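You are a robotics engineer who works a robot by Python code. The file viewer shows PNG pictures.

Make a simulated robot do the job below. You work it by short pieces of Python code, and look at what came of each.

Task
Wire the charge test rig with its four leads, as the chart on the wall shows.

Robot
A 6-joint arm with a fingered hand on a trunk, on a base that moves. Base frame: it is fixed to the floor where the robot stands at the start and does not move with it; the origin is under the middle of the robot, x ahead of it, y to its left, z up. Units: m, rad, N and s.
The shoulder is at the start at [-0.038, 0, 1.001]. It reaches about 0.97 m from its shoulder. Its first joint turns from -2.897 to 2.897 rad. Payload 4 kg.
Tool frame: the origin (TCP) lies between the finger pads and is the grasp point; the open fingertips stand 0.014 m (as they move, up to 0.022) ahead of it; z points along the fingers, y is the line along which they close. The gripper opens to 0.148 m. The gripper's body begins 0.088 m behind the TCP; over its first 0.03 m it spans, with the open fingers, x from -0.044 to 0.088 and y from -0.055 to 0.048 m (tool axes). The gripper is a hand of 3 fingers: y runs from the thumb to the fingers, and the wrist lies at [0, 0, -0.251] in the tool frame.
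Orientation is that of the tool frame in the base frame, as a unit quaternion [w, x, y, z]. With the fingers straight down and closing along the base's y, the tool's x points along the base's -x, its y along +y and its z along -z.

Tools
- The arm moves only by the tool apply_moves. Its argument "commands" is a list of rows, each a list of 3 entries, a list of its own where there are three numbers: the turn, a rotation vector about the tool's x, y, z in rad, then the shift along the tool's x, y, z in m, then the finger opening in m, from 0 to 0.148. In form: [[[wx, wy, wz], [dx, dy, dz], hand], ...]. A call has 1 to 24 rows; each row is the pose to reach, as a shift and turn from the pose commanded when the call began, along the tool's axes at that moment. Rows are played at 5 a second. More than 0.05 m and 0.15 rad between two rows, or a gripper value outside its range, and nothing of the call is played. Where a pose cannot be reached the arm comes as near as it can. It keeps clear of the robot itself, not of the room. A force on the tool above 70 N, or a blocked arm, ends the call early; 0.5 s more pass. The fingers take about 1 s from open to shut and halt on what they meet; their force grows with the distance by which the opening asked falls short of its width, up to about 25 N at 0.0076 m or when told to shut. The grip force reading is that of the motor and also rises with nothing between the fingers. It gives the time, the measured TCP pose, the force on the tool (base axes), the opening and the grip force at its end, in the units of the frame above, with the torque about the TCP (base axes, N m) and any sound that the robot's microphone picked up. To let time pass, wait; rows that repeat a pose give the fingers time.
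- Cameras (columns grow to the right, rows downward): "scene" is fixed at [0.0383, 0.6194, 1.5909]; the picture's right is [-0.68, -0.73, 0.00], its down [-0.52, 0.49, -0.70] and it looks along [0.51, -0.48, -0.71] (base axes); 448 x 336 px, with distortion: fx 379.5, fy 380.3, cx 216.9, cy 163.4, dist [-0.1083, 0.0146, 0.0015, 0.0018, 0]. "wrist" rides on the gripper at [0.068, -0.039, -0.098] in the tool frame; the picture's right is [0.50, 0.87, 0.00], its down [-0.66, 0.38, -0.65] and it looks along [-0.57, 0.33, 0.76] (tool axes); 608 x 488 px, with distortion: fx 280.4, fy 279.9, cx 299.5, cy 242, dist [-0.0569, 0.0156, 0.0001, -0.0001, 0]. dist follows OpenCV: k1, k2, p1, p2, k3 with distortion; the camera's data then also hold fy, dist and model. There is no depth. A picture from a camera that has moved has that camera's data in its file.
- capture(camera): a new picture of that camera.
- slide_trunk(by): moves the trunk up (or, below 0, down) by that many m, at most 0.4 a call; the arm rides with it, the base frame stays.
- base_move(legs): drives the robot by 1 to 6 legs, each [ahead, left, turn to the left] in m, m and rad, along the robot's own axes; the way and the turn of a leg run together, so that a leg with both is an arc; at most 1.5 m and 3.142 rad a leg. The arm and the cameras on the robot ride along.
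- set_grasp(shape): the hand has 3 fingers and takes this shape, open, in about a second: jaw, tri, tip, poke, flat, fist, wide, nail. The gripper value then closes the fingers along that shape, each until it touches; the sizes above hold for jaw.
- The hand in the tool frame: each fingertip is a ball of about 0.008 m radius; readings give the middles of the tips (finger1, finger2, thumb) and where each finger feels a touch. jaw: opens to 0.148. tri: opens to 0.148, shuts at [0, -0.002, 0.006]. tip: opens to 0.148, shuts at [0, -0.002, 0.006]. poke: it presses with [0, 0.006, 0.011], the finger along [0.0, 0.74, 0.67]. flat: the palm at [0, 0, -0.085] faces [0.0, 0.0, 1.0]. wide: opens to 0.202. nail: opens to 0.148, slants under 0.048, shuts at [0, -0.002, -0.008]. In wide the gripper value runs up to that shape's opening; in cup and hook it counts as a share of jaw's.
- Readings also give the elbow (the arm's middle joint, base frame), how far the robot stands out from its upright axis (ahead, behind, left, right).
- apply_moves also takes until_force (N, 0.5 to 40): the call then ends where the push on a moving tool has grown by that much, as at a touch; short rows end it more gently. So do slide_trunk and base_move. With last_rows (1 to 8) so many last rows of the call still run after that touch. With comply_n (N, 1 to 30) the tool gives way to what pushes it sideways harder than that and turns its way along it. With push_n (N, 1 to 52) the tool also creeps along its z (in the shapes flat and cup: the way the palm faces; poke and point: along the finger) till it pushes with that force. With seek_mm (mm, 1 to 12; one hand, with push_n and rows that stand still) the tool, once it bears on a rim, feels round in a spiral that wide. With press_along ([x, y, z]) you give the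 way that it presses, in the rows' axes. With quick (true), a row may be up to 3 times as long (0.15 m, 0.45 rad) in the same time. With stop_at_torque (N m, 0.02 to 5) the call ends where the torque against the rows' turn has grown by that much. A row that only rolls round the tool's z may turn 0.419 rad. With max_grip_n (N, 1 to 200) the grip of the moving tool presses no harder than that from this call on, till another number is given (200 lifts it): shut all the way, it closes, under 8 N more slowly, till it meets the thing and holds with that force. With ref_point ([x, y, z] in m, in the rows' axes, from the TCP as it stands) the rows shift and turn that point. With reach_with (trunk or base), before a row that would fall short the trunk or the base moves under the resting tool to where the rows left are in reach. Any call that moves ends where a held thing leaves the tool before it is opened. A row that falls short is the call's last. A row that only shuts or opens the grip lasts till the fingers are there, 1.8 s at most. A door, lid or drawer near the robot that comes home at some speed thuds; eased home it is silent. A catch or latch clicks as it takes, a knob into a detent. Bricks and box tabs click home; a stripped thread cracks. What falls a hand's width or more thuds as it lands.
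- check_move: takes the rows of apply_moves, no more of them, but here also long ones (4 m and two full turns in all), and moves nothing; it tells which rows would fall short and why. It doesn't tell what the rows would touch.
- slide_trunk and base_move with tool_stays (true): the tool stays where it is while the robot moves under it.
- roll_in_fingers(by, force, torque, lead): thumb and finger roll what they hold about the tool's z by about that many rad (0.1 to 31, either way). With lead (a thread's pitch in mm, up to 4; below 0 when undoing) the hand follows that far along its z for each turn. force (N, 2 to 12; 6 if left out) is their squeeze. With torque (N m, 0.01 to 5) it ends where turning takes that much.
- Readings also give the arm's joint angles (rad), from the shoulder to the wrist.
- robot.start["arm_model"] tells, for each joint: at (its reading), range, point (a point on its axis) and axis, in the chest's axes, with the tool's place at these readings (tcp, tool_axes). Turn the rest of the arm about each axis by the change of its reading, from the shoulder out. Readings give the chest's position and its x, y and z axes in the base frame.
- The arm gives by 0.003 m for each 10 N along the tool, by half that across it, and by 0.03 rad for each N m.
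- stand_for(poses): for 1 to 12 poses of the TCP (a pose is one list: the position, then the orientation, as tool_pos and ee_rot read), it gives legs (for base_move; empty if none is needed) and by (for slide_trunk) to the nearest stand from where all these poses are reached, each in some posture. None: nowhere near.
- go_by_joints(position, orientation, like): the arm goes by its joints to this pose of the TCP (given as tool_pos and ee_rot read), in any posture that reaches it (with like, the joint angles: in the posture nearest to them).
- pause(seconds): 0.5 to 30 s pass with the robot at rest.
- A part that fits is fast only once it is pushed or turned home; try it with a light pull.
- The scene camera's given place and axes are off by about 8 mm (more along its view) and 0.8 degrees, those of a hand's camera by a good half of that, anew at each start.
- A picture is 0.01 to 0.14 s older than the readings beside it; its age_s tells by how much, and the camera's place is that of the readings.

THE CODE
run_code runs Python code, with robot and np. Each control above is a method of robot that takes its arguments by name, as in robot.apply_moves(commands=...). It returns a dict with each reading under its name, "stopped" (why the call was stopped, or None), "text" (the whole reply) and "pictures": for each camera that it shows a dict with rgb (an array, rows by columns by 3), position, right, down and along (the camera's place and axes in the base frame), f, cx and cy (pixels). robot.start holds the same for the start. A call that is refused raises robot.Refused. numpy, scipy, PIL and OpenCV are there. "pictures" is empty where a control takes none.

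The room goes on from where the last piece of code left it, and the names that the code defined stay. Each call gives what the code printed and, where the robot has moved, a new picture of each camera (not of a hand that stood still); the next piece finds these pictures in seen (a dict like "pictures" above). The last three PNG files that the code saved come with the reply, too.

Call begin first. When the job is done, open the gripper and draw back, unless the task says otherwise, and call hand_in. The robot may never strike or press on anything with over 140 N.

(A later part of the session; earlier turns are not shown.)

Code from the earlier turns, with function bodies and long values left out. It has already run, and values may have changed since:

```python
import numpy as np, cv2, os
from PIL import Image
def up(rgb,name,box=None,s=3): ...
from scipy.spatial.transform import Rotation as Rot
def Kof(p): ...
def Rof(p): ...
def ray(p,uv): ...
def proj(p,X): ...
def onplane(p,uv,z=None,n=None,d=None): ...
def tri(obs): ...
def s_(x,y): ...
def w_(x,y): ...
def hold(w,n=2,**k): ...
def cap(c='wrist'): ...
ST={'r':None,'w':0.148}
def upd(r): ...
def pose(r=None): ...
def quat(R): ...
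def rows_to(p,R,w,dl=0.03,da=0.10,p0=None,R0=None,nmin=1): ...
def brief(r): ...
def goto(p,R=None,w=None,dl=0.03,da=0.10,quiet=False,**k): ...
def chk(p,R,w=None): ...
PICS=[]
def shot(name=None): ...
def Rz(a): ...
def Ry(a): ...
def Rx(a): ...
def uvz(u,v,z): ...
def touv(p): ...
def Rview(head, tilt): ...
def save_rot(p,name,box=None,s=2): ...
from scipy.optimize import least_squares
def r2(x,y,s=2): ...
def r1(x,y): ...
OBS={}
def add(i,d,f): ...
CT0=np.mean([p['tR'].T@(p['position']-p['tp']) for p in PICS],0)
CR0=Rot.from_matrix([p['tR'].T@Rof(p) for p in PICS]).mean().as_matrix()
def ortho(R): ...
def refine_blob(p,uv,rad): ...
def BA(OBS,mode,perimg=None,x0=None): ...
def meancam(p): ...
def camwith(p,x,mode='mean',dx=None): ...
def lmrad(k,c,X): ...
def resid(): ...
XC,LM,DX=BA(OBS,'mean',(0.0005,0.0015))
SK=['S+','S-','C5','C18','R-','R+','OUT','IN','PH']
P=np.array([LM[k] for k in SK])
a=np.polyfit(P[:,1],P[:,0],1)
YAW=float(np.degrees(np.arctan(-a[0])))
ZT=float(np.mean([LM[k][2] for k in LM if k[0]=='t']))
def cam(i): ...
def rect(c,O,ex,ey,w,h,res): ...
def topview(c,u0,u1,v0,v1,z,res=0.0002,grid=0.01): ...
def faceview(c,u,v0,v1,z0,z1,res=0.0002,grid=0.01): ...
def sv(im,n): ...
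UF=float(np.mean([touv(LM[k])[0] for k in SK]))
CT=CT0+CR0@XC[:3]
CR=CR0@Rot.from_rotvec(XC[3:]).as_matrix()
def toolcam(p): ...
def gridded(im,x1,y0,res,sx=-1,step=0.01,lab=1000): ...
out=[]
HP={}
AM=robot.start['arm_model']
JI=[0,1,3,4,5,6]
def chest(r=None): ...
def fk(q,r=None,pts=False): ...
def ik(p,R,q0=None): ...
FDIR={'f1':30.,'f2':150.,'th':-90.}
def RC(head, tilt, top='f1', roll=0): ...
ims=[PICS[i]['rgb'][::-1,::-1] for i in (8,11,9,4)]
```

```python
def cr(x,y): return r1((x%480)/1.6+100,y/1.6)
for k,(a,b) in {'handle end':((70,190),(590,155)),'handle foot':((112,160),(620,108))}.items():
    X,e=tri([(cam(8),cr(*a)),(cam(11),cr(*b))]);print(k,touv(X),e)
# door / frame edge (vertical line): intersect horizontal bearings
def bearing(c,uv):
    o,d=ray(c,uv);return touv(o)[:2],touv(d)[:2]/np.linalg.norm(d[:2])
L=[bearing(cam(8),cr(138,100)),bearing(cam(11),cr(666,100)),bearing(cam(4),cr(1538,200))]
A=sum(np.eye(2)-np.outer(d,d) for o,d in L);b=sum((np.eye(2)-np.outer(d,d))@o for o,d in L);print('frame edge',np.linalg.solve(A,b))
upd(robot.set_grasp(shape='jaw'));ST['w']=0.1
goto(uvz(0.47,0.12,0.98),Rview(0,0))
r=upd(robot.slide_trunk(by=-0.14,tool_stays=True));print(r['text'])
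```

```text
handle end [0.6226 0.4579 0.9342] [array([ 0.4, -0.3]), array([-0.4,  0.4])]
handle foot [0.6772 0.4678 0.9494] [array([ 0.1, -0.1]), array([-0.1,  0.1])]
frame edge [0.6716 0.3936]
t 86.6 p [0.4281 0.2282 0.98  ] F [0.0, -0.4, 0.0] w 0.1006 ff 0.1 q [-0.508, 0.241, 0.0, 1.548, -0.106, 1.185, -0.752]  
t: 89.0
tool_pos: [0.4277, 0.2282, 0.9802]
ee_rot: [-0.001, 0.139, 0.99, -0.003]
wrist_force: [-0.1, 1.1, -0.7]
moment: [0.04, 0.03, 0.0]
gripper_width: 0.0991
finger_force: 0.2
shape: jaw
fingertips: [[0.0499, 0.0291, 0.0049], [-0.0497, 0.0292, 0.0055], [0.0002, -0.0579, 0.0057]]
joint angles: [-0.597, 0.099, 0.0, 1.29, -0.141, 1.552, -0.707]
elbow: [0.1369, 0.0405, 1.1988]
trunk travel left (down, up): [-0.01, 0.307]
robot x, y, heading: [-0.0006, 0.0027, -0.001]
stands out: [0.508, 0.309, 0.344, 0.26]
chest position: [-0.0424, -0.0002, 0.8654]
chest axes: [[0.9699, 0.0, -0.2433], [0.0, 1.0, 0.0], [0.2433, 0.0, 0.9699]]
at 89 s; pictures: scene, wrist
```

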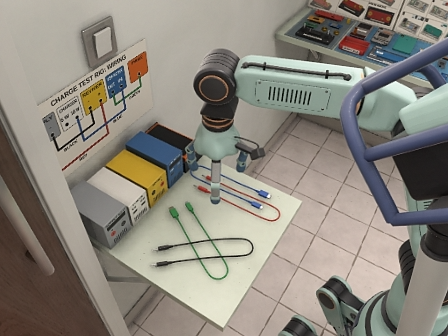

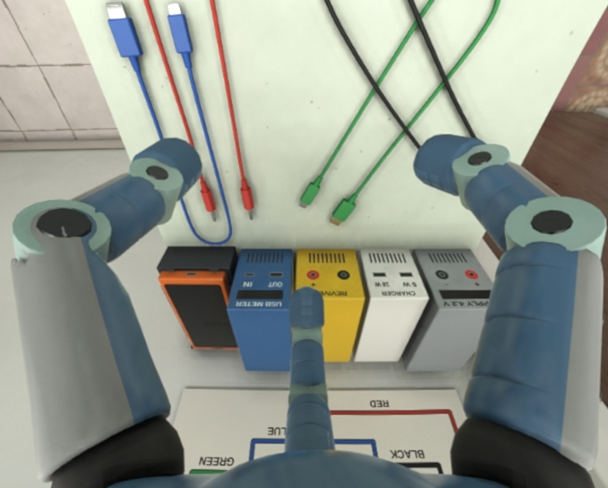

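```python
for th in (45,40):
  for nm,(u,v,z,h) in {'S+':(.6,.306,.865,0),'R-':(.6,.161,.865,0),'IN':(.6,.056,.865,0),'PH':(.6,-.01,.865,0),'red':(.545,.057,.83,0),'blk':(.5,.29,.83,44),'grn':(.56,.16,.83,-28),'mid':(.45,.1,.83,0)}.items():
    q,e=ik(uvz(u,v,z),RC(h,th,'f1'),[-.5,.3,0,1.7,-.5,.5,1.2]);print(th,nm,q,round(e,4))
print(chk(uvz(0.52,0.1,0.92),RC(0,45))['text'])
```

```text
45 S+ [-0.9345  0.3299  0.      1.5771 -1.1152  0.6916  2.4208] 0.0
45 R- [-0.6661  0.1222  0.      1.8341 -1.1032  0.4445  2.2946] 0.0
45 IN [-0.4167  0.0361  0.      1.9192 -0.8291  0.2515  1.9054] 0.0
45 PH [-0.2451  0.0171  0.      1.9294 -0.2215  0.1747  1.2202] 0.0
45 red [-0.4355 -0.0347  0.      2.1424 -1.4662  0.2017  2.5665] 0.0
45 blk [-0.7177  0.0765  0.      2.0319  0.7691  0.1425 -0.0495] 0.0
45 grn [-0.8384  0.2356  0.      1.8163 -1.2315  0.8982  2.8971] 0.0
45 mid [-0.6597 -0.204   0.      2.3883 -1.6149  0.3891  2.8484] 0.0
40 S+ [-0.9207  0.3472  0.      1.4984 -0.9232  0.7378  2.2338] 0.0
40 R- [-0.6565  0.1401  0.      1.7577 -0.8321  0.5094  2.0262] 0.0
40 IN [-0.4138  0.0558  0.      1.8424 -0.5221  0.362   1.6002] 0.0
40 PH [-0.2476  0.0373  0.      1.8526 -0.1412  0.3174  1.1412] 0.0
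40 red [-0.4316 -0.023   0.      2.0731 -0.8617  0.2538  1.963 ] 0.0
40 blk [-0.7359  0.0907  0.      1.9634  0.2343  0.2456  0.4921] 0.0
40 grn [-0.8136  0.2318  0.      1.7661 -1.085   0.8814  2.7525] 0.0
40 mid [-0.6451 -0.1977  0.      2.3241 -1.2429  0.3813  2.4737] 0.0
every row is in reach
fingertips at the last pose, as now bent (base frame): [[0.525, 0.233, 0.956], [0.478, 0.17, 0.894], [0.454, 0.267, 0.894]]
at 89 s; pictures: scene, wrist
```

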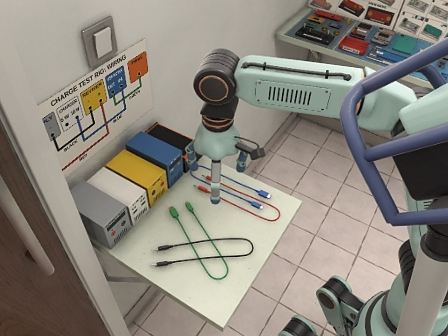

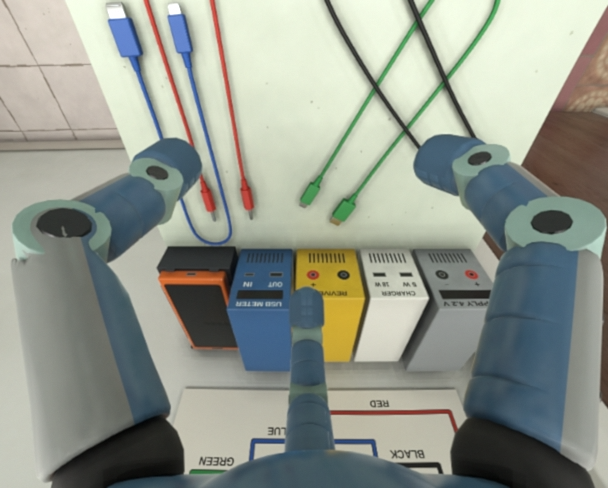

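```python
ST['w']=0.148
goto(uvz(0.47,0.12,1.02),Rview(-50,0))
R=Rview(-140,15);print(chk(uvz(0.47,0.12,1.02),R)['text'])
goto(uvz(0.47,0.12,1.02),R);p=shot();save_rot(p,'a.png')
```

```text
t 91.3 p [0.4269 0.2301 1.0193] F [0.2, 0.4, -0.6] w 0.1467 ff 0.1 q [-0.614, 0.112, 0.0, 1.162, -0.143, 1.662, 0.168]  
every row is in reach
fingertips at the last pose, as now bent (base frame): [[0.508, 0.218, 1.003], [0.381, 0.164, 1.035], [0.394, 0.302, 1.003]]
t 94.9 p [0.4284 0.2283 1.0208] F [-1.0, -0.9, -0.1] w 0.1467 ff 0.0 q [-0.654, 0.328, 0.0, 0.853, -0.244, 2.005, 1.738]
at 95 s; pictures: scene, wrist, a.png
```

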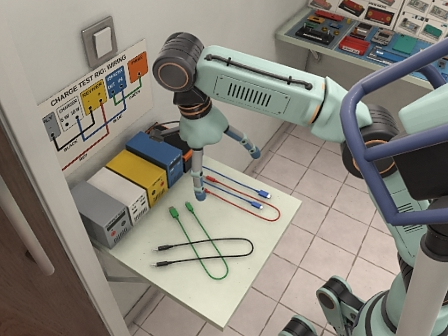

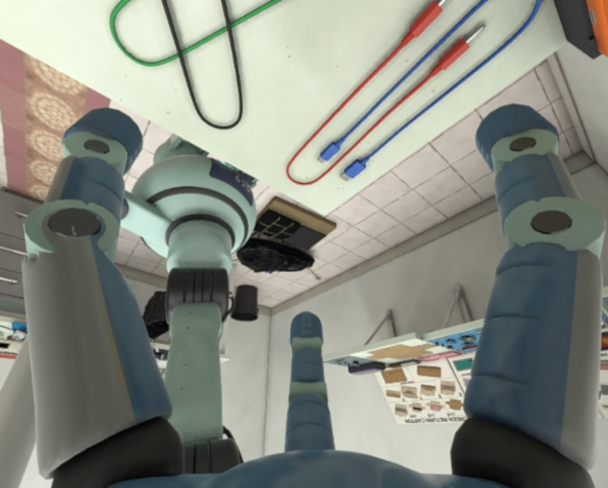

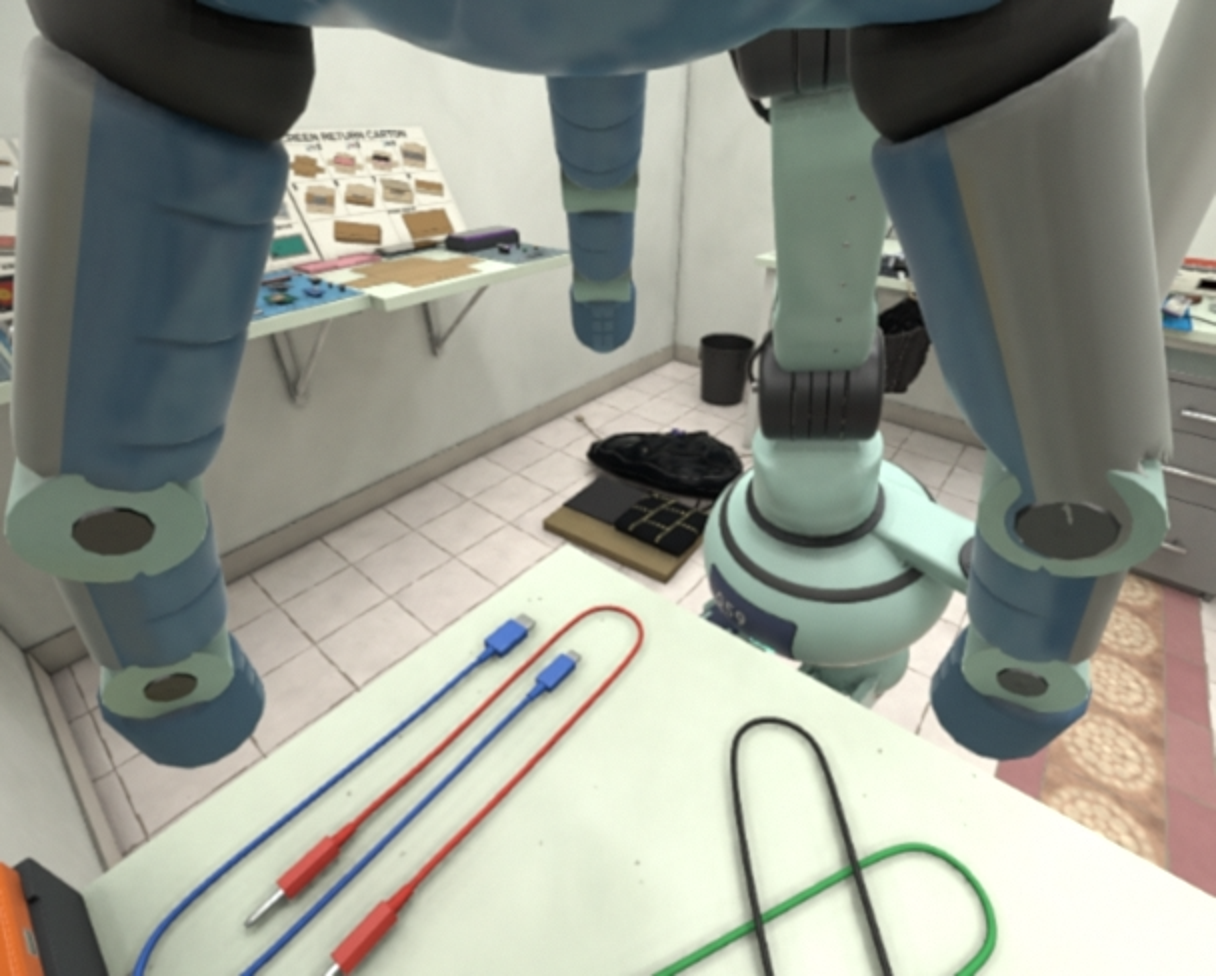

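```python
c=cam(p)
for k,xy in {'board near':(668,583),'board left':(545,525),'bag':(700,495),'bin':(722,403),'behind':(935,440),'drawers':(1180,590),'floor':(950,470)}.items(): print(k,onplane(c,r2(*xy),0.0))
```

```text
board near [-0.3212 -0.527   0.    ]
board left [-0.1826 -0.9644  0.    ]
bag [-0.6975 -0.7902  0.    ]
bin [-1.2948 -1.267   0.    ]
behind [-1.7498 -0.498   0.    ]
drawers [-1.4656  0.3868  0.    ]
floor [-1.5676 -0.344   0.    ]
at 95 s; pictures: none, as the robot has not moved
```

```python
goto(uvz(0.47,0.12,1.02),Rview(-50,0))
goto(uvz(0.50,0.14,0.98),Rview(0,15))
r=upd(robot.base_move(legs=[[-0.12,0,0]],tool_stays=True));print(r['text'])
def localize(p,keys=None,verbose=True,search=4,prior=(0.0007,0.002)):
    # find mapped landmarks in picture p and fit a small pose correction
    dx=np.zeros(6)
    for it in range(2):
        c=camwith(p,XC,'mean',dx);obs=[]
        for k in (keys or [k for k in LM if k[0]!='c']):
            if (LM[k]-c['position'])@c['along']<0.03: continue
            uv0=proj(c,LM[k]);rad=2.4 if k[0]=='t' else lmrad(k,c,LM[k])
            uv=refine_blob(p,uv0,rad)
            if uv is None or np.linalg.norm(uv-uv0)>(search if it==0 else 1.0): continue
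            x,y=int(round(uv[0])),int(round(uv[1]));g=p['rgb'].astype(float).max(2);R=int(rad+2)
            if k[0]=='t' and (np.median(g[y-R:y+R+1,x-R:x+R+1])<150 or not 6<np.median(g[y-R:y+R+1,x-R:x+R+1])-g[y,x]<110): continue
            obs.append((k,uv))
        if len(obs)<3: print('few landmarks',len(obs));return None
        f=lambda d:np.r_[np.concatenate([proj(camwith(p,XC,'mean',d),LM[k])-uv for k,uv in obs])/0.25,d[:3]/prior[0],d[3:]/prior[1]]
        s=least_squares(f,dx,loss='cauchy',x_scale=0.001);dx=s.x
    if verbose: print('loc',len(obs),'dx',dx,'res',{k:round(float(np.linalg.norm(s.fun[2*i:2*i+2])*.25),1) for i,(k,_) in enumerate(obs)})
    p['dx']=dx;return dx
upd(hold(0.148,2));p=shot();localize(p,prior=(0.003,0.005))
sv(faceview(camwith(p,XC),UF,-0.05,0.35,0.81,0.93,0.00028),'a.png')
```

```text
t 98.5 p [0.4283 0.2309 1.0188] F [-0.6, -0.2, -0.2] w 0.1467 ff 0.1 q [-0.613, 0.12, 0.0, 1.148, -0.138, 1.67, 0.164]  
t 101.0 p [0.4491 0.2553 0.9792] F [0.7, 0.0, -0.8] w 0.1467 ff 0.1 q [-0.675, 0.021, 0.0, 1.438, -0.264, 1.257, -0.597]  
t: 103.8
tool_pos: [0.4506, 0.2584, 0.9794]
ee_rot: [0.12, 0.138, 0.982, 0.049]
wrist_force: [-0.4, 0.6, 0.6]
moment: [0.0, -0.02, -0.04]
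gripper_width: 0.1467
finger_force: 0.0
shape: jaw
fingertips: [[0.0714, 0.0408, 0.0053], [-0.0705, 0.0407, 0.0062], [-0.0004, -0.0819, 0.0065]]
joint angles: [-0.524, 0.347, 0.0, 0.92, -0.188, 1.41, -0.787]
elbow: [0.0894, 0.0827, 1.1535]
trunk travel left (down, up): [-0.012, 0.305]
robot x, y, heading: [-0.1184, -0.0017, 0.002]
stands out: [0.661, 0.309, 0.344, 0.26]
chest position: [-0.1592, -0.0007, 0.8639]
chest axes: [[0.97, 0.0044, -0.2433], [-0.0046, 1.0, 0.0], [0.2433, 0.0011, 0.97]]
loc 14 dx [ 0.0004  0.0004  0.0004 -0.0019  0.0002 -0.0008] res {'S-': 0.2, 'C5': 0.4, 'C18': 0.1, 'R-': 0.1, 'R+': 0.0, 'OUT': 0.0, 'IN': 0.1, 'S+': 0.2, 't4': 0.1, 't5': 0.0, 't6': 0.0, 't7': 0.0, 't8': 0.1, 't9': 0.1}
at 104 s; pictures: scene, wrist, a.png
```

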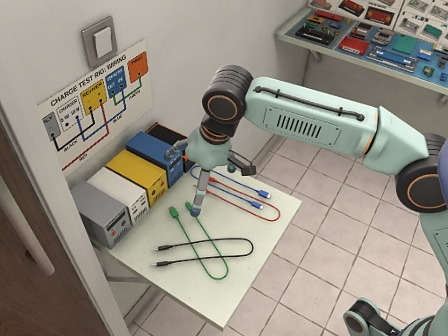

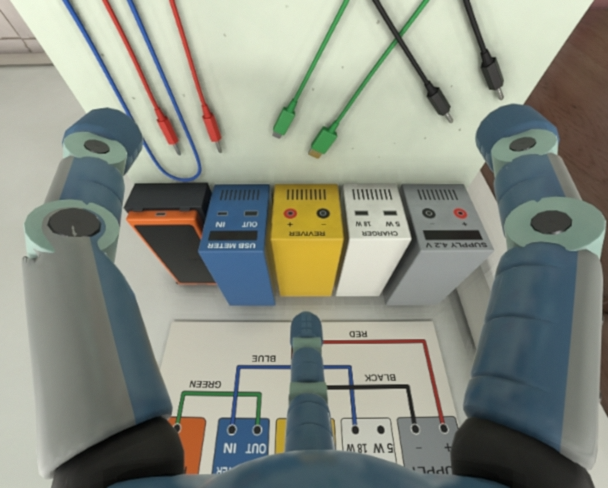

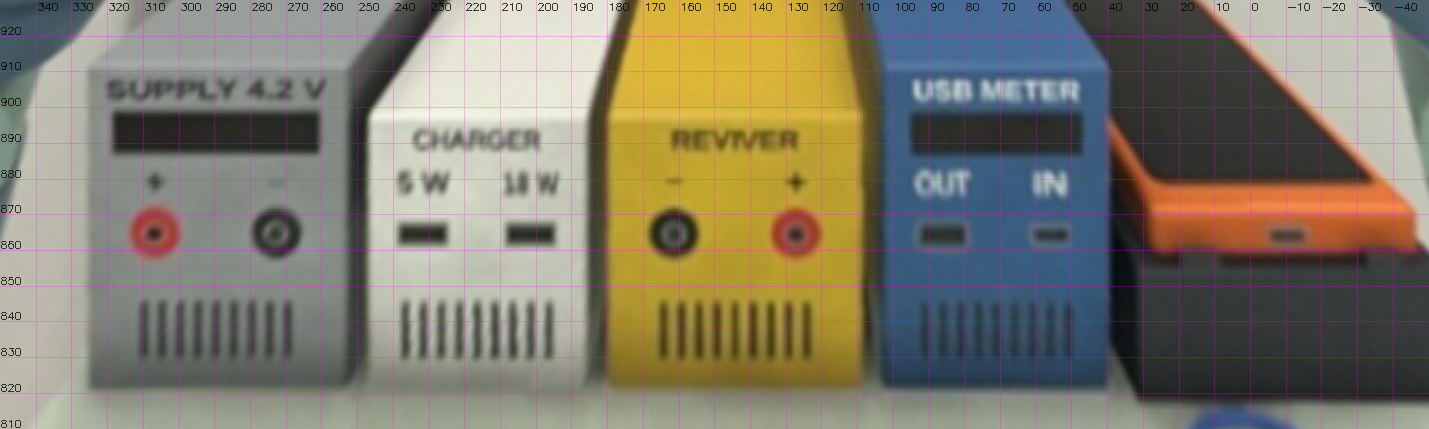

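```python
def look(P,h,t,w=None,loc=True):
    R=Rview(h,t);c=chk(uvz(*P),R)['text'].split('\n')[0]
    if 'every row' not in c: print(c);return None
    goto(uvz(*P),R,w);upd(hold(ST['w'],3));p=shot()
    if loc: localize(p,verbose=False)
    return p
pa=look((0.53,0.20,0.895),0,42,0.10)
pb=look((0.53,0.08,0.895),0,42,0.10)
sv(np.vstack([faceview(cam(pa),UF,0.15,0.25,0.85,0.88,0.0001,0),faceview(cam(pb),UF,0.035,0.135,0.85,0.88,0.0001,0)]),'a.png')
save_rot(pb,'b.png',(130,60,480,330),3.5)
pc=look((0.43,0.01,0.885),0,10,0.10)
save_rot(pc,'c.png',(130,0,480,270),3.5)
```

```text
t 105.8 p [0.4671 0.3204 0.894 ] F [-0.7, 0.5, -1.2] w 0.0994 ff 0.1 q [-0.651, 0.216, 0.0, 1.567, -0.752, 0.574, -0.178]  
t 108.1 p [0.4958 0.2047 0.8934] F [-0.3, 0.2, 0.5] w 0.0997 ff 0.0 q [-0.386, 0.12, 0.0, 1.676, -0.4, 0.407, -0.641]  
t 110.6 p [0.4146 0.1139 0.885 ] F [-0.1, -0.7, 0.9] w 0.0997 ff 0.1 q [-0.234, 0.131, 0.0, 1.487, -0.058, 1.112, -1.038]
at 111 s; pictures: scene, wrist, a.png, b.png, c.png
```

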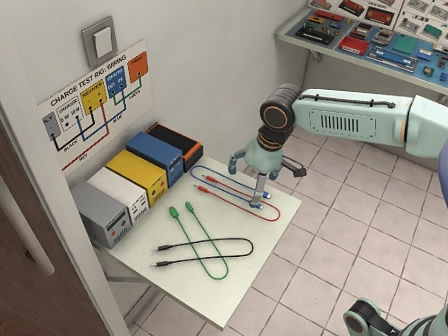

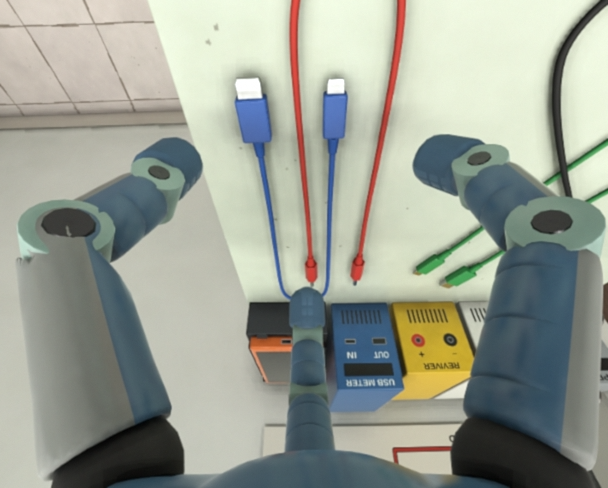

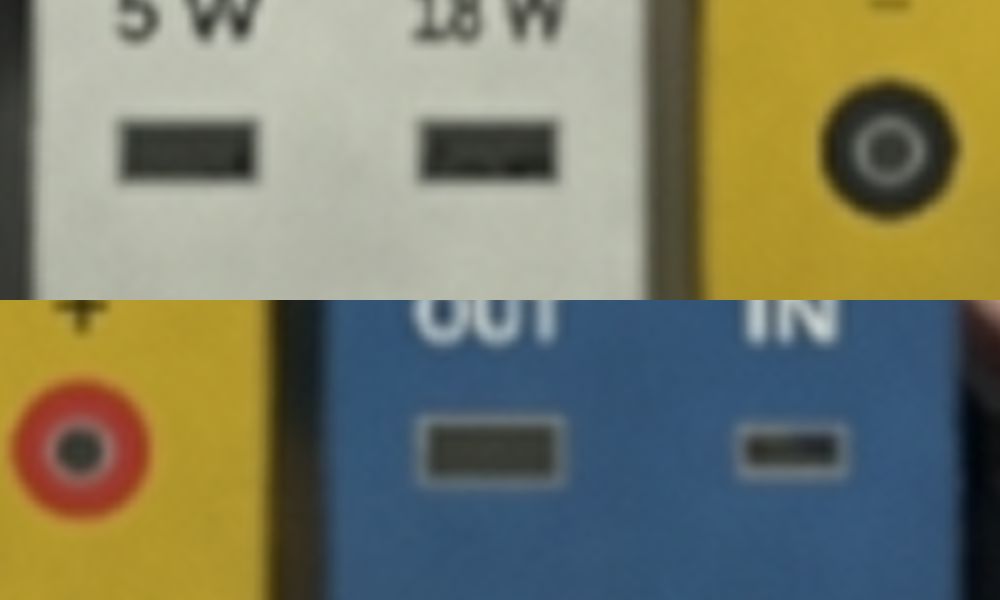

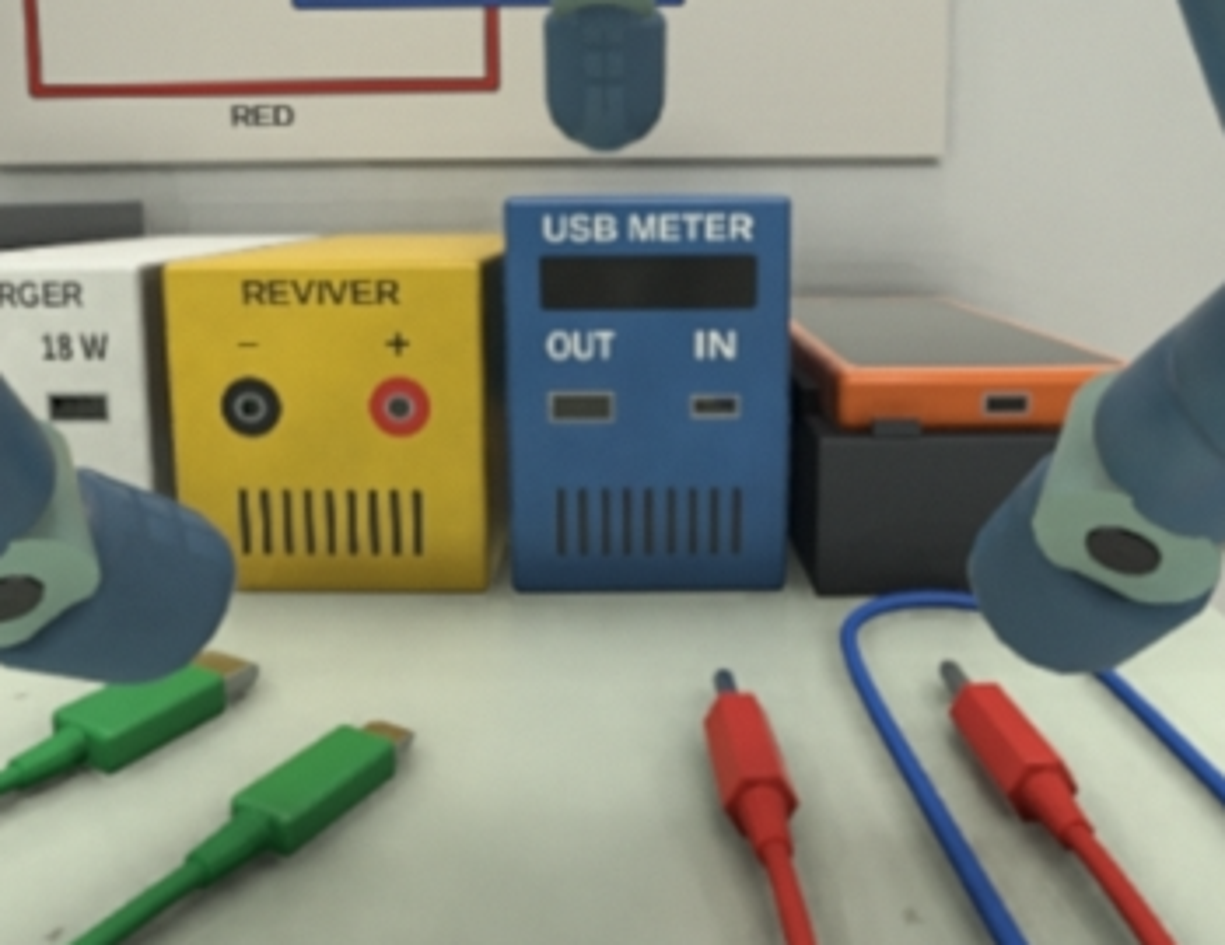

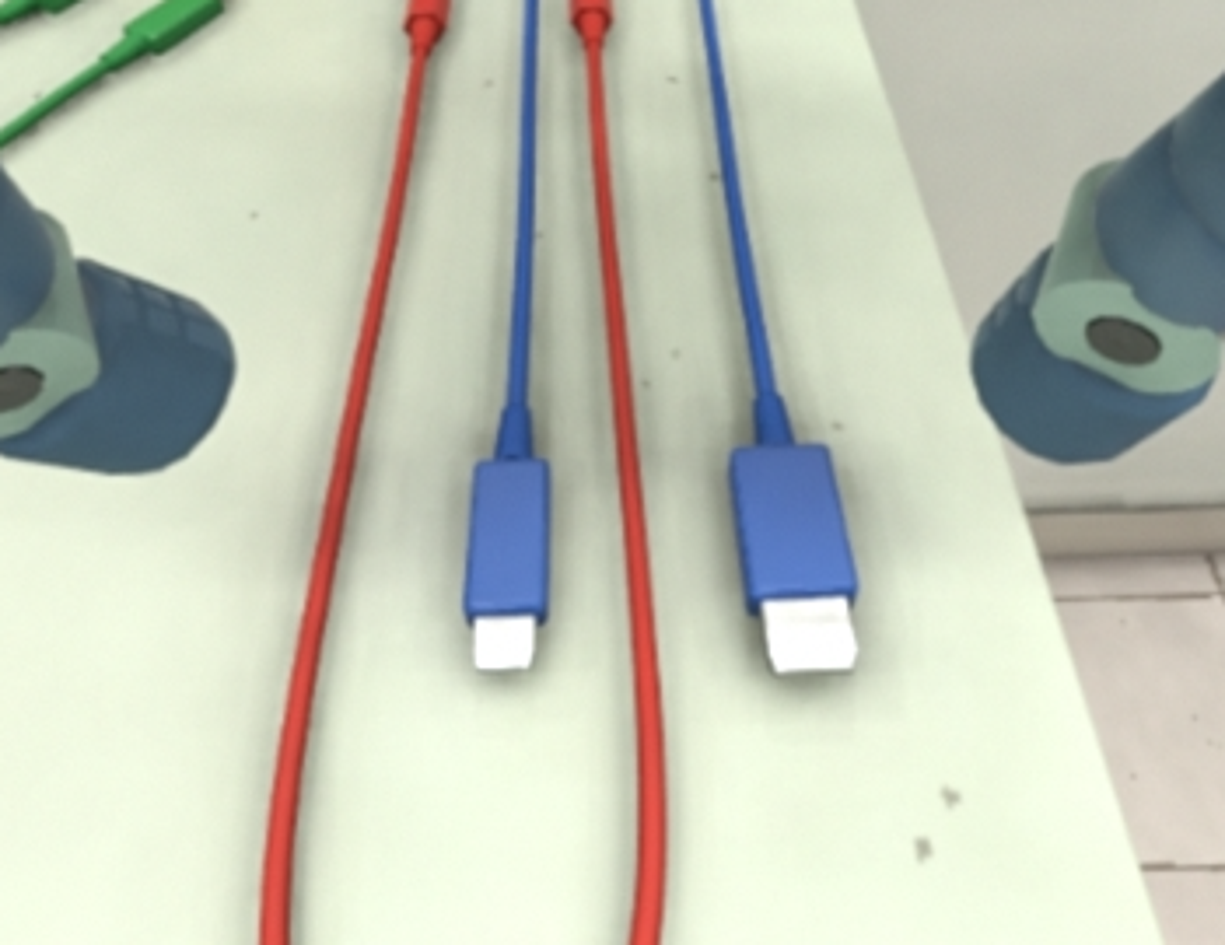

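```python
from scipy.ndimage import map_coordinates
DIM={'A':dict(L=.024,W=.016,H=.008,S=.010,Ws=.012,Hs=.0045),'C':dict(L=.024,W=.0115,H=.0065,S=.007,Ws=.0083,Hs=.0026),'B':dict(L=.025,W=.011,H=.0095,S=.015,Ws=.004,Hs=.004)}
def prism(sec,x0,x1,s0=1.,s1=1.):
    n=len(sec);sec=np.array(sec)
    V=np.vstack([np.c_[np.full(n,x0),sec*s0],np.c_[np.full(n,x1),sec*s1]])
    F=[list(range(n)),list(range(n,2*n))]+[[i,(i+1)%n,n+(i+1)%n,n+i] for i in range(n)]
    c=V.mean(0);N=[]
    for f in F:
        nn=np.cross(V[f[1]]-V[f[0]],V[f[2]]-V[f[1]]);nn/=np.linalg.norm(nn)
        if nn@(V[f].mean(0)-c)<0: nn=-nn
        N.append(nn)
    E={}
    for k,f in enumerate(F):
        for a,b in zip(f,f[1:]+f[:1]): E.setdefault((min(a,b),max(a,b)),[]).append(k)
    return dict(V=V,N=np.array(N),D=np.array([N[k]@V[f[0]] for k,f in enumerate(F)]),E=E)
def rsec(w,h): return [(w/2,h/2),(-w/2,h/2),(-w/2,-h/2),(w/2,-h/2)]
def csec(r,n=12): return [(r*np.cos(a),r*np.sin(a)) for a in np.arange(n)*2*np.pi/n]
def model(kind,d=None):
    d=d or DIM[kind]
    if kind=='B':
        w,h=d['W']/2,d['H']/2
        body=prism([(w,0),(w/2,h),(-w/2,h),(-w,0),(-w/2,-h),(w/2,-h)],-d['L'],0);sh=prism(csec(d['Ws']/2),0,d['S']-0.002)
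    else:
        body=prism(rsec(d['W'],d['H']),-d['L'],0);sh=prism(rsec(d['Ws'],d['Hs']),0,d['S'])
    rel=prism(csec(0.003),-d['L']-0.010,-d['L'],0.75,1.)
    return [body,sh,rel]
def hit(part,o,X):
    d=X-o;den=d@part['N'].T;num=part['D']-part['N']@o
    with np.errstate(all='ignore'): t=num/den
    t0=np.where(den<0,t,-1e9).max(1);t1=np.where(den>0,t,1e9).min(1)
    return (t0<t1-1e-4)&(t0<0.999)
def finger_caps(tips,shape='jaw'):
    out=[]
    for t,a in zip(tips,(30,150,-90)):
        t=np.array(t);e=np.array([np.cos(np.radians(a)),np.sin(np.radians(a)),0]);z=np.array([0,0,1.])
        j1=t+0.0105*e-0.020*z;j2=t+0.031*e-0.046*z;j3=0.038*e-0.09*z
        out+=[(t,j1,0.008),(j1,j2,0.008),(j2,j3,0.009)]
    return out
def occl(p,c,X,mar=0.0015):
    if p.get('tips') is None: return np.zeros(len(X),bool)
    Rt=Rof(c)@CR.T;ot=c['position']-Rt@CT;Xt=(X-ot)@Rt;bad=np.zeros(len(X),bool)
    d=Xt-CT;L=np.linalg.norm(d,axis=1);d=d/L[:,None]
    for a,b,r in finger_caps(p['tips']):
        for s in np.linspace(0,1,8):
            q=a+(b-a)*s-CT;t=d@q
            bad|=(np.linalg.norm(q-d*t[:,None],axis=1)<r+mar)&(t<L+0.001)
    return bad
def samples(kind,P,R,c,p,d=None,sil=True,step=0.001):
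    M=model(kind,d);o=R.T@(c['position']-P);out=[]
    for ip,m in enumerate(M):
        ff=m['N']@o>m['D']
        for (a,b),(f1,f2) in m['E'].items():
            nf=int(ff[f1])+int(ff[f2])
            if nf==0 or (nf==2 and (sil or len(m['V'])>12)): continue
            A,B=m['V'][a],m['V'][b];n=max(1,int(np.linalg.norm(B-A)/step))
            s=(np.arange(n)+.5)/n;X=A+s[:,None]*(B-A);ok=np.ones(n,bool)
            for jp,m2 in enumerate(M):
                if jp!=ip: ok&=~hit(m2,o,X)
            if p is not None: ok&=~occl(p,c,P+X@R.T)
            out+=[(ip,a,b,t) for t in s[ok]]
    return out
def spts(kind,S,d=None):
    M=model(kind,d);A=np.array([M[i]['V'][a] for i,a,b,t in S]);B=np.array([M[i]['V'][b] for i,a,b,t in S]);t=np.array([s[3] for s in S])[:,None]
    return A+t*(B-A),(B-A)/np.linalg.norm(B-A,axis=1)[:,None]
def edge_find(p,uv,n,rng):
    if 'lab' not in p: p['lab']=cv2.cvtColor(p['rgb'].astype(np.float32)/255,cv2.COLOR_RGB2Lab)*np.array([0.7,1,1],np.float32)
    s=np.arange(-rng-.75,rng+.76,.25);Q=uv[:,None]+s[None,:,None]*n[:,None];tt=np.c_[-n[:,1],n[:,0]]
    I=sum(np.stack([map_coordinates(p['lab'][...,k],[(Q+o*tt[:,None])[...,1],(Q+o*tt[:,None])[...,0]],order=1) for k in range(3)],-1) for o in(-.7,0,.7))/3
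    G=np.linalg.norm(I[:,4:]-I[:,:-4],axis=2);sg=s[2:-2]
    k=(G*np.exp(-.5*(sg/(rng*1.0))**2)).argmax(1);off=np.zeros(len(uv));g=G[np.arange(len(uv)),k]
    for i in range(len(uv)):
        w=np.clip(G[i]-0.6*g[i],0,None)*(abs(sg-sg[k[i]])<=1.0);off[i]=(w*sg).sum()/max(w.sum(),1e-9)
    return off,g
def fit_generic(kind,views,x0,posefn,sig,rngs=(4,2.5,1.5,1.5),verbose=True):
    # posefn(x,iv)->P,R,dims ; views: list of (pic,cam)
    x=np.array(x0,float);x0=x.copy();sig=np.array(sig,float)
    for rng in rngs:
        data=[]
        for iv,(p,c) in enumerate(views):
            P,R,d=posefn(x,iv);S=samples(kind,P,R,c,p,d)
            if len(S)<3: continue
            X,T=spts(kind,S,d);uv=proj(c,P+X@R.T);t=proj(c,P+(X+1e-4*T)@R.T)-uv;t/=np.linalg.norm(t,axis=1)[:,None];n=np.c_[-t[:,1],t[:,0]]
            off,g=edge_find(p,uv,n,rng);data.append((iv,c,S,uv+n*off[:,None],n,np.clip(g/8,0,1)*(g>2.5)))
        def f(z):
            xx=x0+z*sig;res=[z]
            for iv,c,S,tg,n,w in data:
                P,R,d=posefn(xx,iv);X,_=spts(kind,S,d);e=((proj(c,P+X@R.T)-tg)*n).sum(1)/0.5
                res.append(w*np.sign(e)*np.sqrt(np.log1p(e*e)))
            return np.concatenate(res)
        s=least_squares(f,(x-x0)/sig,diff_step=None,max_nfev=15);x=x0+s.x*sig
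    sd=np.sqrt(np.diag(np.linalg.inv(s.jac.T@s.jac)))*sig
    if verbose: print('fit n',len(s.fun)-len(x),'rms',round(float(np.sqrt(np.mean(s.fun[len(x):]**2))*.5),2),'x',x,'sd',sd)
    return x
def overlay(kind,P,R,p,c,d=None,half=45,s=6,extra=None,center=None,rot=True):
    ce=proj(c,P+R@np.array([-0.008,0,0]) if center is None else center);x0,y0=int(ce[0])-half,int(ce[1])-half
    im=np.array(Image.fromarray(p['rgb']).crop((x0,y0,x0+2*half,y0+2*half)).resize((2*half*s,2*half*s),Image.BICUBIC))
    S=samples(kind,P,R,c,p,d,sil=False,step=0.0008)
    pts=[]
    if S:
        X,_=spts(kind,S,d);pts=[(q,(255,255,0)) for q in np.atleast_2d(proj(c,P+X@R.T))]
    if extra is not None: pts+=[(q,(255,0,255)) for q in np.atleast_2d(proj(c,extra))]
    for q,col in pts: cv2.circle(im,(int(round((q[0]-x0+.5)*s-.5)),int(round((q[1]-y0+.5)*s-.5))),1,col,-1)
    return im[::-1,::-1] if rot else im
def fit_table(kind,pics,u,v,head,dims=False,rngs=(4,2.5,1.5,1.5)):
    D=DIM[kind];ks=list(D)
    def pf(x,iv):
        d=dict(zip(ks,x[3:])) if dims else D
        return uvz(x[0],x[1],ZT+d['H']/2),Rz(YAW+x[2]),d
    x0=[u,v,head]+([D[k] for k in ks] if dims else []);sig=[.005,.005,8]+([.002]*6 if dims else [])
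    views=[(p,cam(p)) for p in pics];x=fit_generic(kind,views,x0,pf,sig,rngs)
    P,R,d=pf(x,0);return x,np.hstack([overlay(kind,P,R,p,c,d,40,4) for p,c in views[:5]])
for i in DX: PICS[i]['dx']=DX[i]
xg,i1=fit_table('C',[pb,PICS[12],PICS[9],PICS[6],PICS[10]],0.5545,0.119,-27,True)
xa,i2=fit_table('A',[PICS[12],PICS[9],PICS[6],PICS[10],PICS[3]],0.575,0.156,-28,True)
xr,i3=fit_table('B',[pb,PICS[12],PICS[9],PICS[8],PICS[10]],0.564,0.058,3,True)
sv(np.vstack([i1,i2,i3]),'a.png')
```

```text
fit n 620 rms 0.21 x [  0.5561   0.118  -27.6013   0.0233   0.0105   0.0065   0.0071   0.0074   0.0012] sd [0.0001 0.0001 0.1576 0.0001 0.0001 0.0001 0.0002 0.0003 0.0003]
fit n 719 rms 0.22 x [  0.5762   0.155  -28.3508   0.0232   0.0147   0.0072   0.0095   0.0123   0.0021] sd [0.0001 0.0001 0.1549 0.0001 0.0001 0.0001 0.0001 0.0003 0.0004]
fit n 658 rms 0.23 x [0.5616 0.0577 2.6543 0.0233 0.0107 0.01   0.0175 0.0035 0.004 ] sd [0.0001 0.     0.0883 0.0001 0.     0.0001 0.0002 0.0001 0.002 ]
at 111 s; pictures: a.png
```

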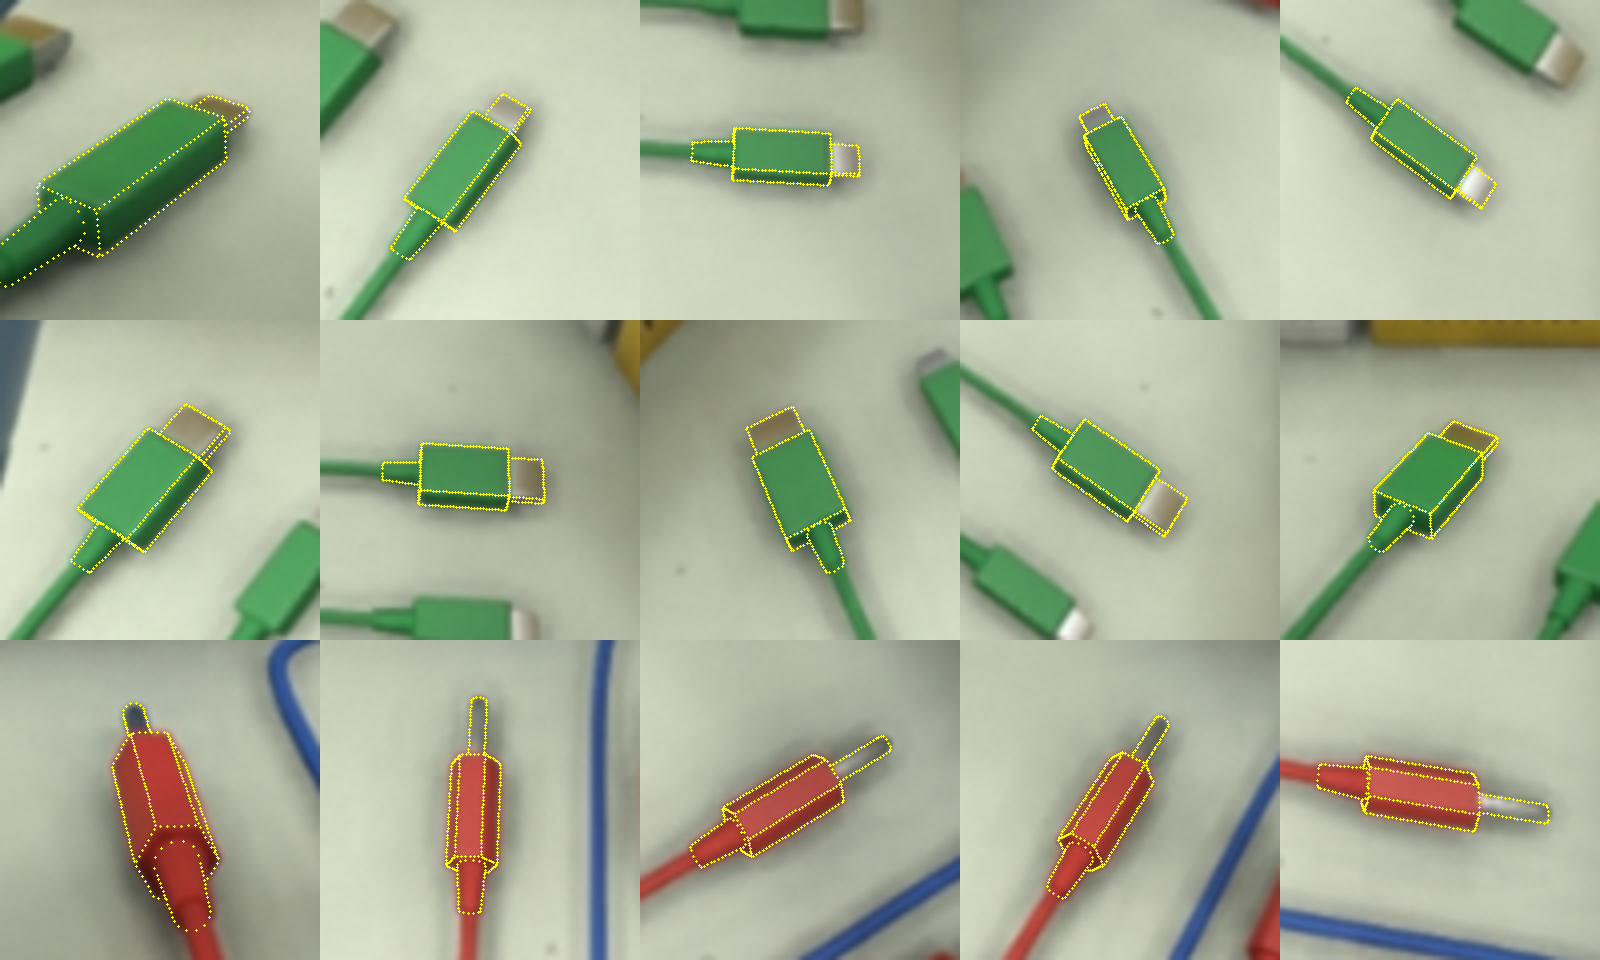

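```python
DIM={'A':dict(L=.0233,W=.0148,H=.0073,S=.0092,Ws=.0118,Hs=.0038),'C':dict(L=.0233,W=.0106,H=.0065,S=.0066,Ws=.0078,Hs=.0022),'B':dict(L=.0233,W=.0108,H=.010,S=.0175,Ws=.0036,Hs=.004)}
def etop(top='f1'): a=np.radians(FDIR[top]);return np.array([np.cos(a),np.sin(a),0])
def rcontact(kind): return (DIM[kind]['W']/2+0.008)/0.866
def tcp_for(Pp,R,r,top='f1'): return Pp-R@(-r/2*etop(top)+np.array([0,0,0.006]))
def truepose(p):
    c=cam(p);Rt=Rof(c)@CR.T;return c['position']-Rt@CT,Rt
def tipsw(p):
    o,R=truepose(p);return touv(o+np.array(p['tips'])@R.T)
def nudge(d,rv=(0,0,0),w=None,n=None,about=None,step=0.01,quiet=False,hold_n=1,**k):
    # d in rig axes (m), rv rotation vector in rig axes (deg), relative to the commanded pose
    p0,R0=pose();d=uvz(*d);rv=np.radians(uvz(*rv))
    if w is None: w=ST['w']
    ST['w']=w
    n=n or max(1,int(np.ceil(np.linalg.norm(d)/step)),int(np.ceil(np.linalg.norm(rv)/0.06)))
    rows=[]
    for i in range(1,n+1):
        s=i/n;dd=d*s
        if about is not None: dd=dd+Rot.from_rotvec(rv*s).apply(p0-about)-(p0-about)
        rows.append([(R0.T@rv*s).tolist(),(R0.T@dd).tolist(),float(w)])
    rows+=[rows[-1]]*hold_n
    r=upd(robot.apply_moves(commands=rows[:24],**k))
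    if not quiet or r['stopped']: brief2(r)
    return r
def brief2(r):
    ex={k:v for k,v in r.items() if k not in('stopped','text','t','tool_pos','ee_rot','wrist_force','mean force','moment','gripper_width','finger_force','shape','fingertips','joint angles','elbow',"joints allow a turn about the tool's z of",'trunk travel left (down, up)','robot x, y, heading','stands out','chest position','chest axes','pictures')}
    print('t',r['t'],'uvz',touv(r['tool_pos']),'F',np.round(touv(r.get('mean force',r['wrist_force'])),1),'w',r['gripper_width'],'ff',r['finger_force'],ex,'STOP:'+str(r['stopped']) if r['stopped'] else '')
brief=brief2
def snap(loc=True,verbose=False):
    p=shot()
    if loc: localize(p,verbose=verbose)
    return p
def hover(kind,x,tilt=45,back=0.0185,h=0.02,top='f1',clear=0.0027):
    rc=rcontact(kind);ro=rc+clear/0.866;w=2*(ro-0.008)
    R=RC(x[2],tilt,top);d=Rz(YAW+x[2])[:,0]
    Pp=uvz(x[0],x[1],ZT+0.008)-back*d
    T=tcp_for(Pp,R,rc,top)
    ST['g']=dict(kind=kind,x=np.array(x[:3]),R=R,T=T,tilt=tilt,back=back,top=top,w=w)
    return T+np.array([0,0,h]),R,w
goto(uvz(0.48,0.12,0.93),Rview(0,10),0.06)
T,R,w=hover('C',xg,h=0.06)
print(chk(T,R)['text'],w)
goto(T,R,0.06);print(ST['r']['joint angles'])
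T,R,w=hover('C',xg,h=0.015)
goto(T,R,w);upd(hold(w,4));p=snap(verbose=True);print(tipsw(p),ST['r']['joint angles'])
x,im=fit_table('C',[p],*xg[:3]);sv(im,'a.png')
```

```text
t 112.8 uvz [0.4816 0.1188 0.9315] F [ 0.5 -0.4 -0.3] w 0.0596 ff 0.0 {} 
every row is in reach
fingertips at the last pose, as now bent (base frame): [[0.522, 0.246, 0.92], [0.477, 0.224, 0.881], [0.492, 0.287, 0.88]] 0.02095150115473441
t 118.8 uvz [0.5376 0.1272 0.8959] F [ 0.3 -0.2  0.5] w 0.0603 ff 0.1 {} 
[-0.648, 0.274, 0.0, 1.497, -1.018, 0.852, 2.461]
t 119.6 uvz [0.5425 0.1261 0.8542] F [-0.2  0.1  0.1] w 0.0274 ff 6.0 {} 
loc 7 dx [ 0.0002 -0.0001 -0.0003 -0.0013  0.0013  0.0005] res {'R+': 0.1, 'OUT': 0.8, 'IN': 0.8, 't1': 0.1, 't3': 0.1, 't6': 0.1, 't7': 0.2}
[[0.5591 0.1176 0.8627]
 [0.5336 0.1131 0.8431]
 [0.5486 0.1413 0.8431]] [-0.632, 0.318, 0.0, 1.553, -1.103, 0.789, 2.585]
fit n 69 rms 0.2 x [  0.5559   0.1175 -27.3666] sd [0.0001 0.0001 0.3068]
at 121 s; pictures: scene, wrist, a.png
```

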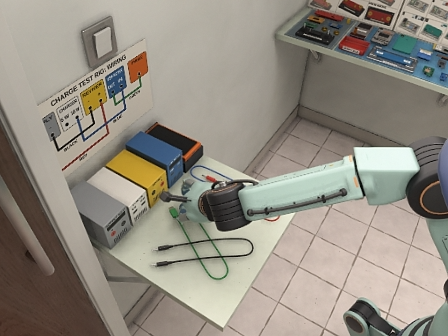

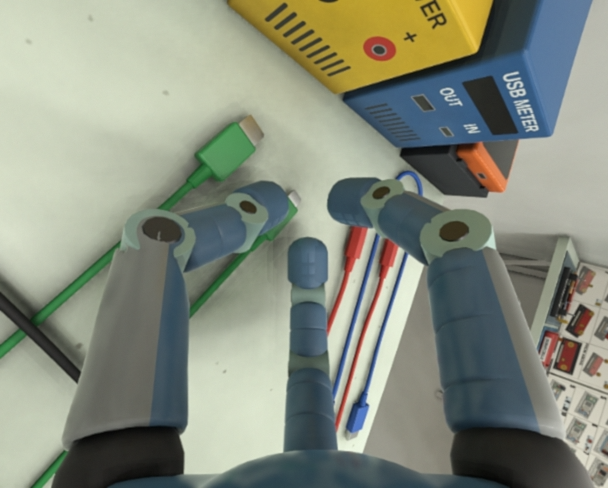

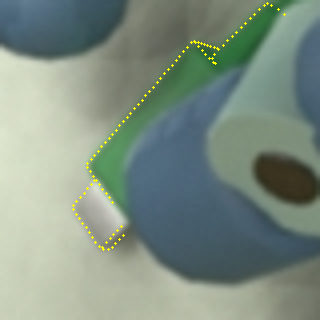

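```python
def correct(Tt,Rt,p=None,maxd=0.012,**k):
    p=p or snap();o,R=truepose(p);d=touv(Tt-o);rv=np.degrees(touv(Rot.from_matrix(Rt@R.T).as_rotvec()))
    print('corr mm',np.round(d*1000,1),'deg',np.round(rv,1))
    assert np.linalg.norm(d)<maxd
    return nudge(d,rv,hold_n=3,**k)
def upright(p,name=None,ce=None,half=130,s=4):
    c=cam(p);o,R=truepose(p);X=o+R@np.array([0,0,0.015]) if ce is None else ce
    a=proj(c,X);b=proj(c,X+np.array([0,0,0.001]));ang=np.degrees(np.arctan2(-(b-a)[1],(b-a)[0]))
    M=cv2.getRotationMatrix2D(tuple(map(float,a)),90-ang,s);M[:,2]+=np.array([half*s,half*s])-a
    im=cv2.warpAffine(p['rgb'],M,(2*half*s,2*half*s),flags=cv2.INTER_CUBIC)
    if name: sv(im,name)
    return im
g=ST['g']
correct(g['T']+[0,0,0.010],g['R'],p)
p=snap();o,R=truepose(p);print(touv(o-g['T']),tipsw(p))
r=nudge((0,0,-0.014),step=0.001,until_force=2.5,hold_n=0)
r=nudge((0,0,0),n=1,hold_n=2);p=snap();print(tipsw(p),touv(truepose(p)[0]-g['T']));print(r['text'])
upright(p,'a.png')
```

```text
corr mm [-2.4  0.7 -6.2] deg [-0.1  0.4  0.2]
t 121.5 uvz [0.5394 0.1259 0.846 ] F [-0.3  0.1  0. ] w 0.021 ff 0.0 {} 
[ 0.     -0.0004  0.0087] [[0.5568 0.1179 0.8551]
 [0.5311 0.1134 0.8356]
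 [0.5461 0.1416 0.8355]]
t 124.2 uvz [0.541  0.1262 0.8404] F [-0.4 -0.8  1.2] w 0.0198 ff 0.0 {'touch': [None, None, [-0.0049, -0.0189, 0.015]], 'stopped in row 11': "the force on the tool changed by as much as was asked; the commanded pose now lies on the row's line, as far along as the tool got"} STOP:stopped in row 11: the force on the tool changed by as much as was asked; the commanded pose now lies on the row's line, as far along as the tool got
t 124.8 uvz [0.5409 0.1261 0.8404] F [-0.4  0.4  1.3] w 0.0197 ff 0.0 {'touch': [None, None, [-0.0056, -0.0197, 0.0145]]} 
[[0.558  0.1179 0.8488]
 [0.5324 0.1134 0.8294]
 [0.5473 0.1405 0.8292]] [ 0.0013 -0.0004  0.0025]
t: 124.8
tool_pos: [0.4947, 0.2526, 0.8404]
ee_rot: [0.143, 0.915, 0.13, 0.355]
wrist_force: [-1.2, 0.6, 1.7]
mean force: [-0.53, 0.27, 1.27]
moment: [0.0, -0.01, 0.04]
gripper_width: 0.0197
finger_force: 0.0
shape: jaw
fingertips: [[0.0165, 0.0088, 0.0065], [-0.016, 0.0084, 0.0057], [-0.0003, -0.0182, 0.0062]]
touch: [-, -, [-0.0056, -0.0197, 0.0145]]
joint angles: [-0.63, 0.333, 0.0, 1.569, -1.122, 0.778, 2.613]
elbow: [0.0739, 0.0943, 1.16]
joints allow a turn about the tool's z of: [0.349, -5.585]
trunk travel left (down, up): [-0.012, 0.305]
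robot x, y, heading: [-0.1183, -0.0017, 0.002]
stands out: [0.645, 0.309, 0.355, 0.26]
chest position: [-0.1592, -0.0007, 0.8639]
chest axes: [[0.97, 0.0044, -0.2431], [-0.0046, 1.0, 0.0], [0.2431, 0.0011, 0.97]]
at 125 s; pictures: scene, wrist, a.png
```

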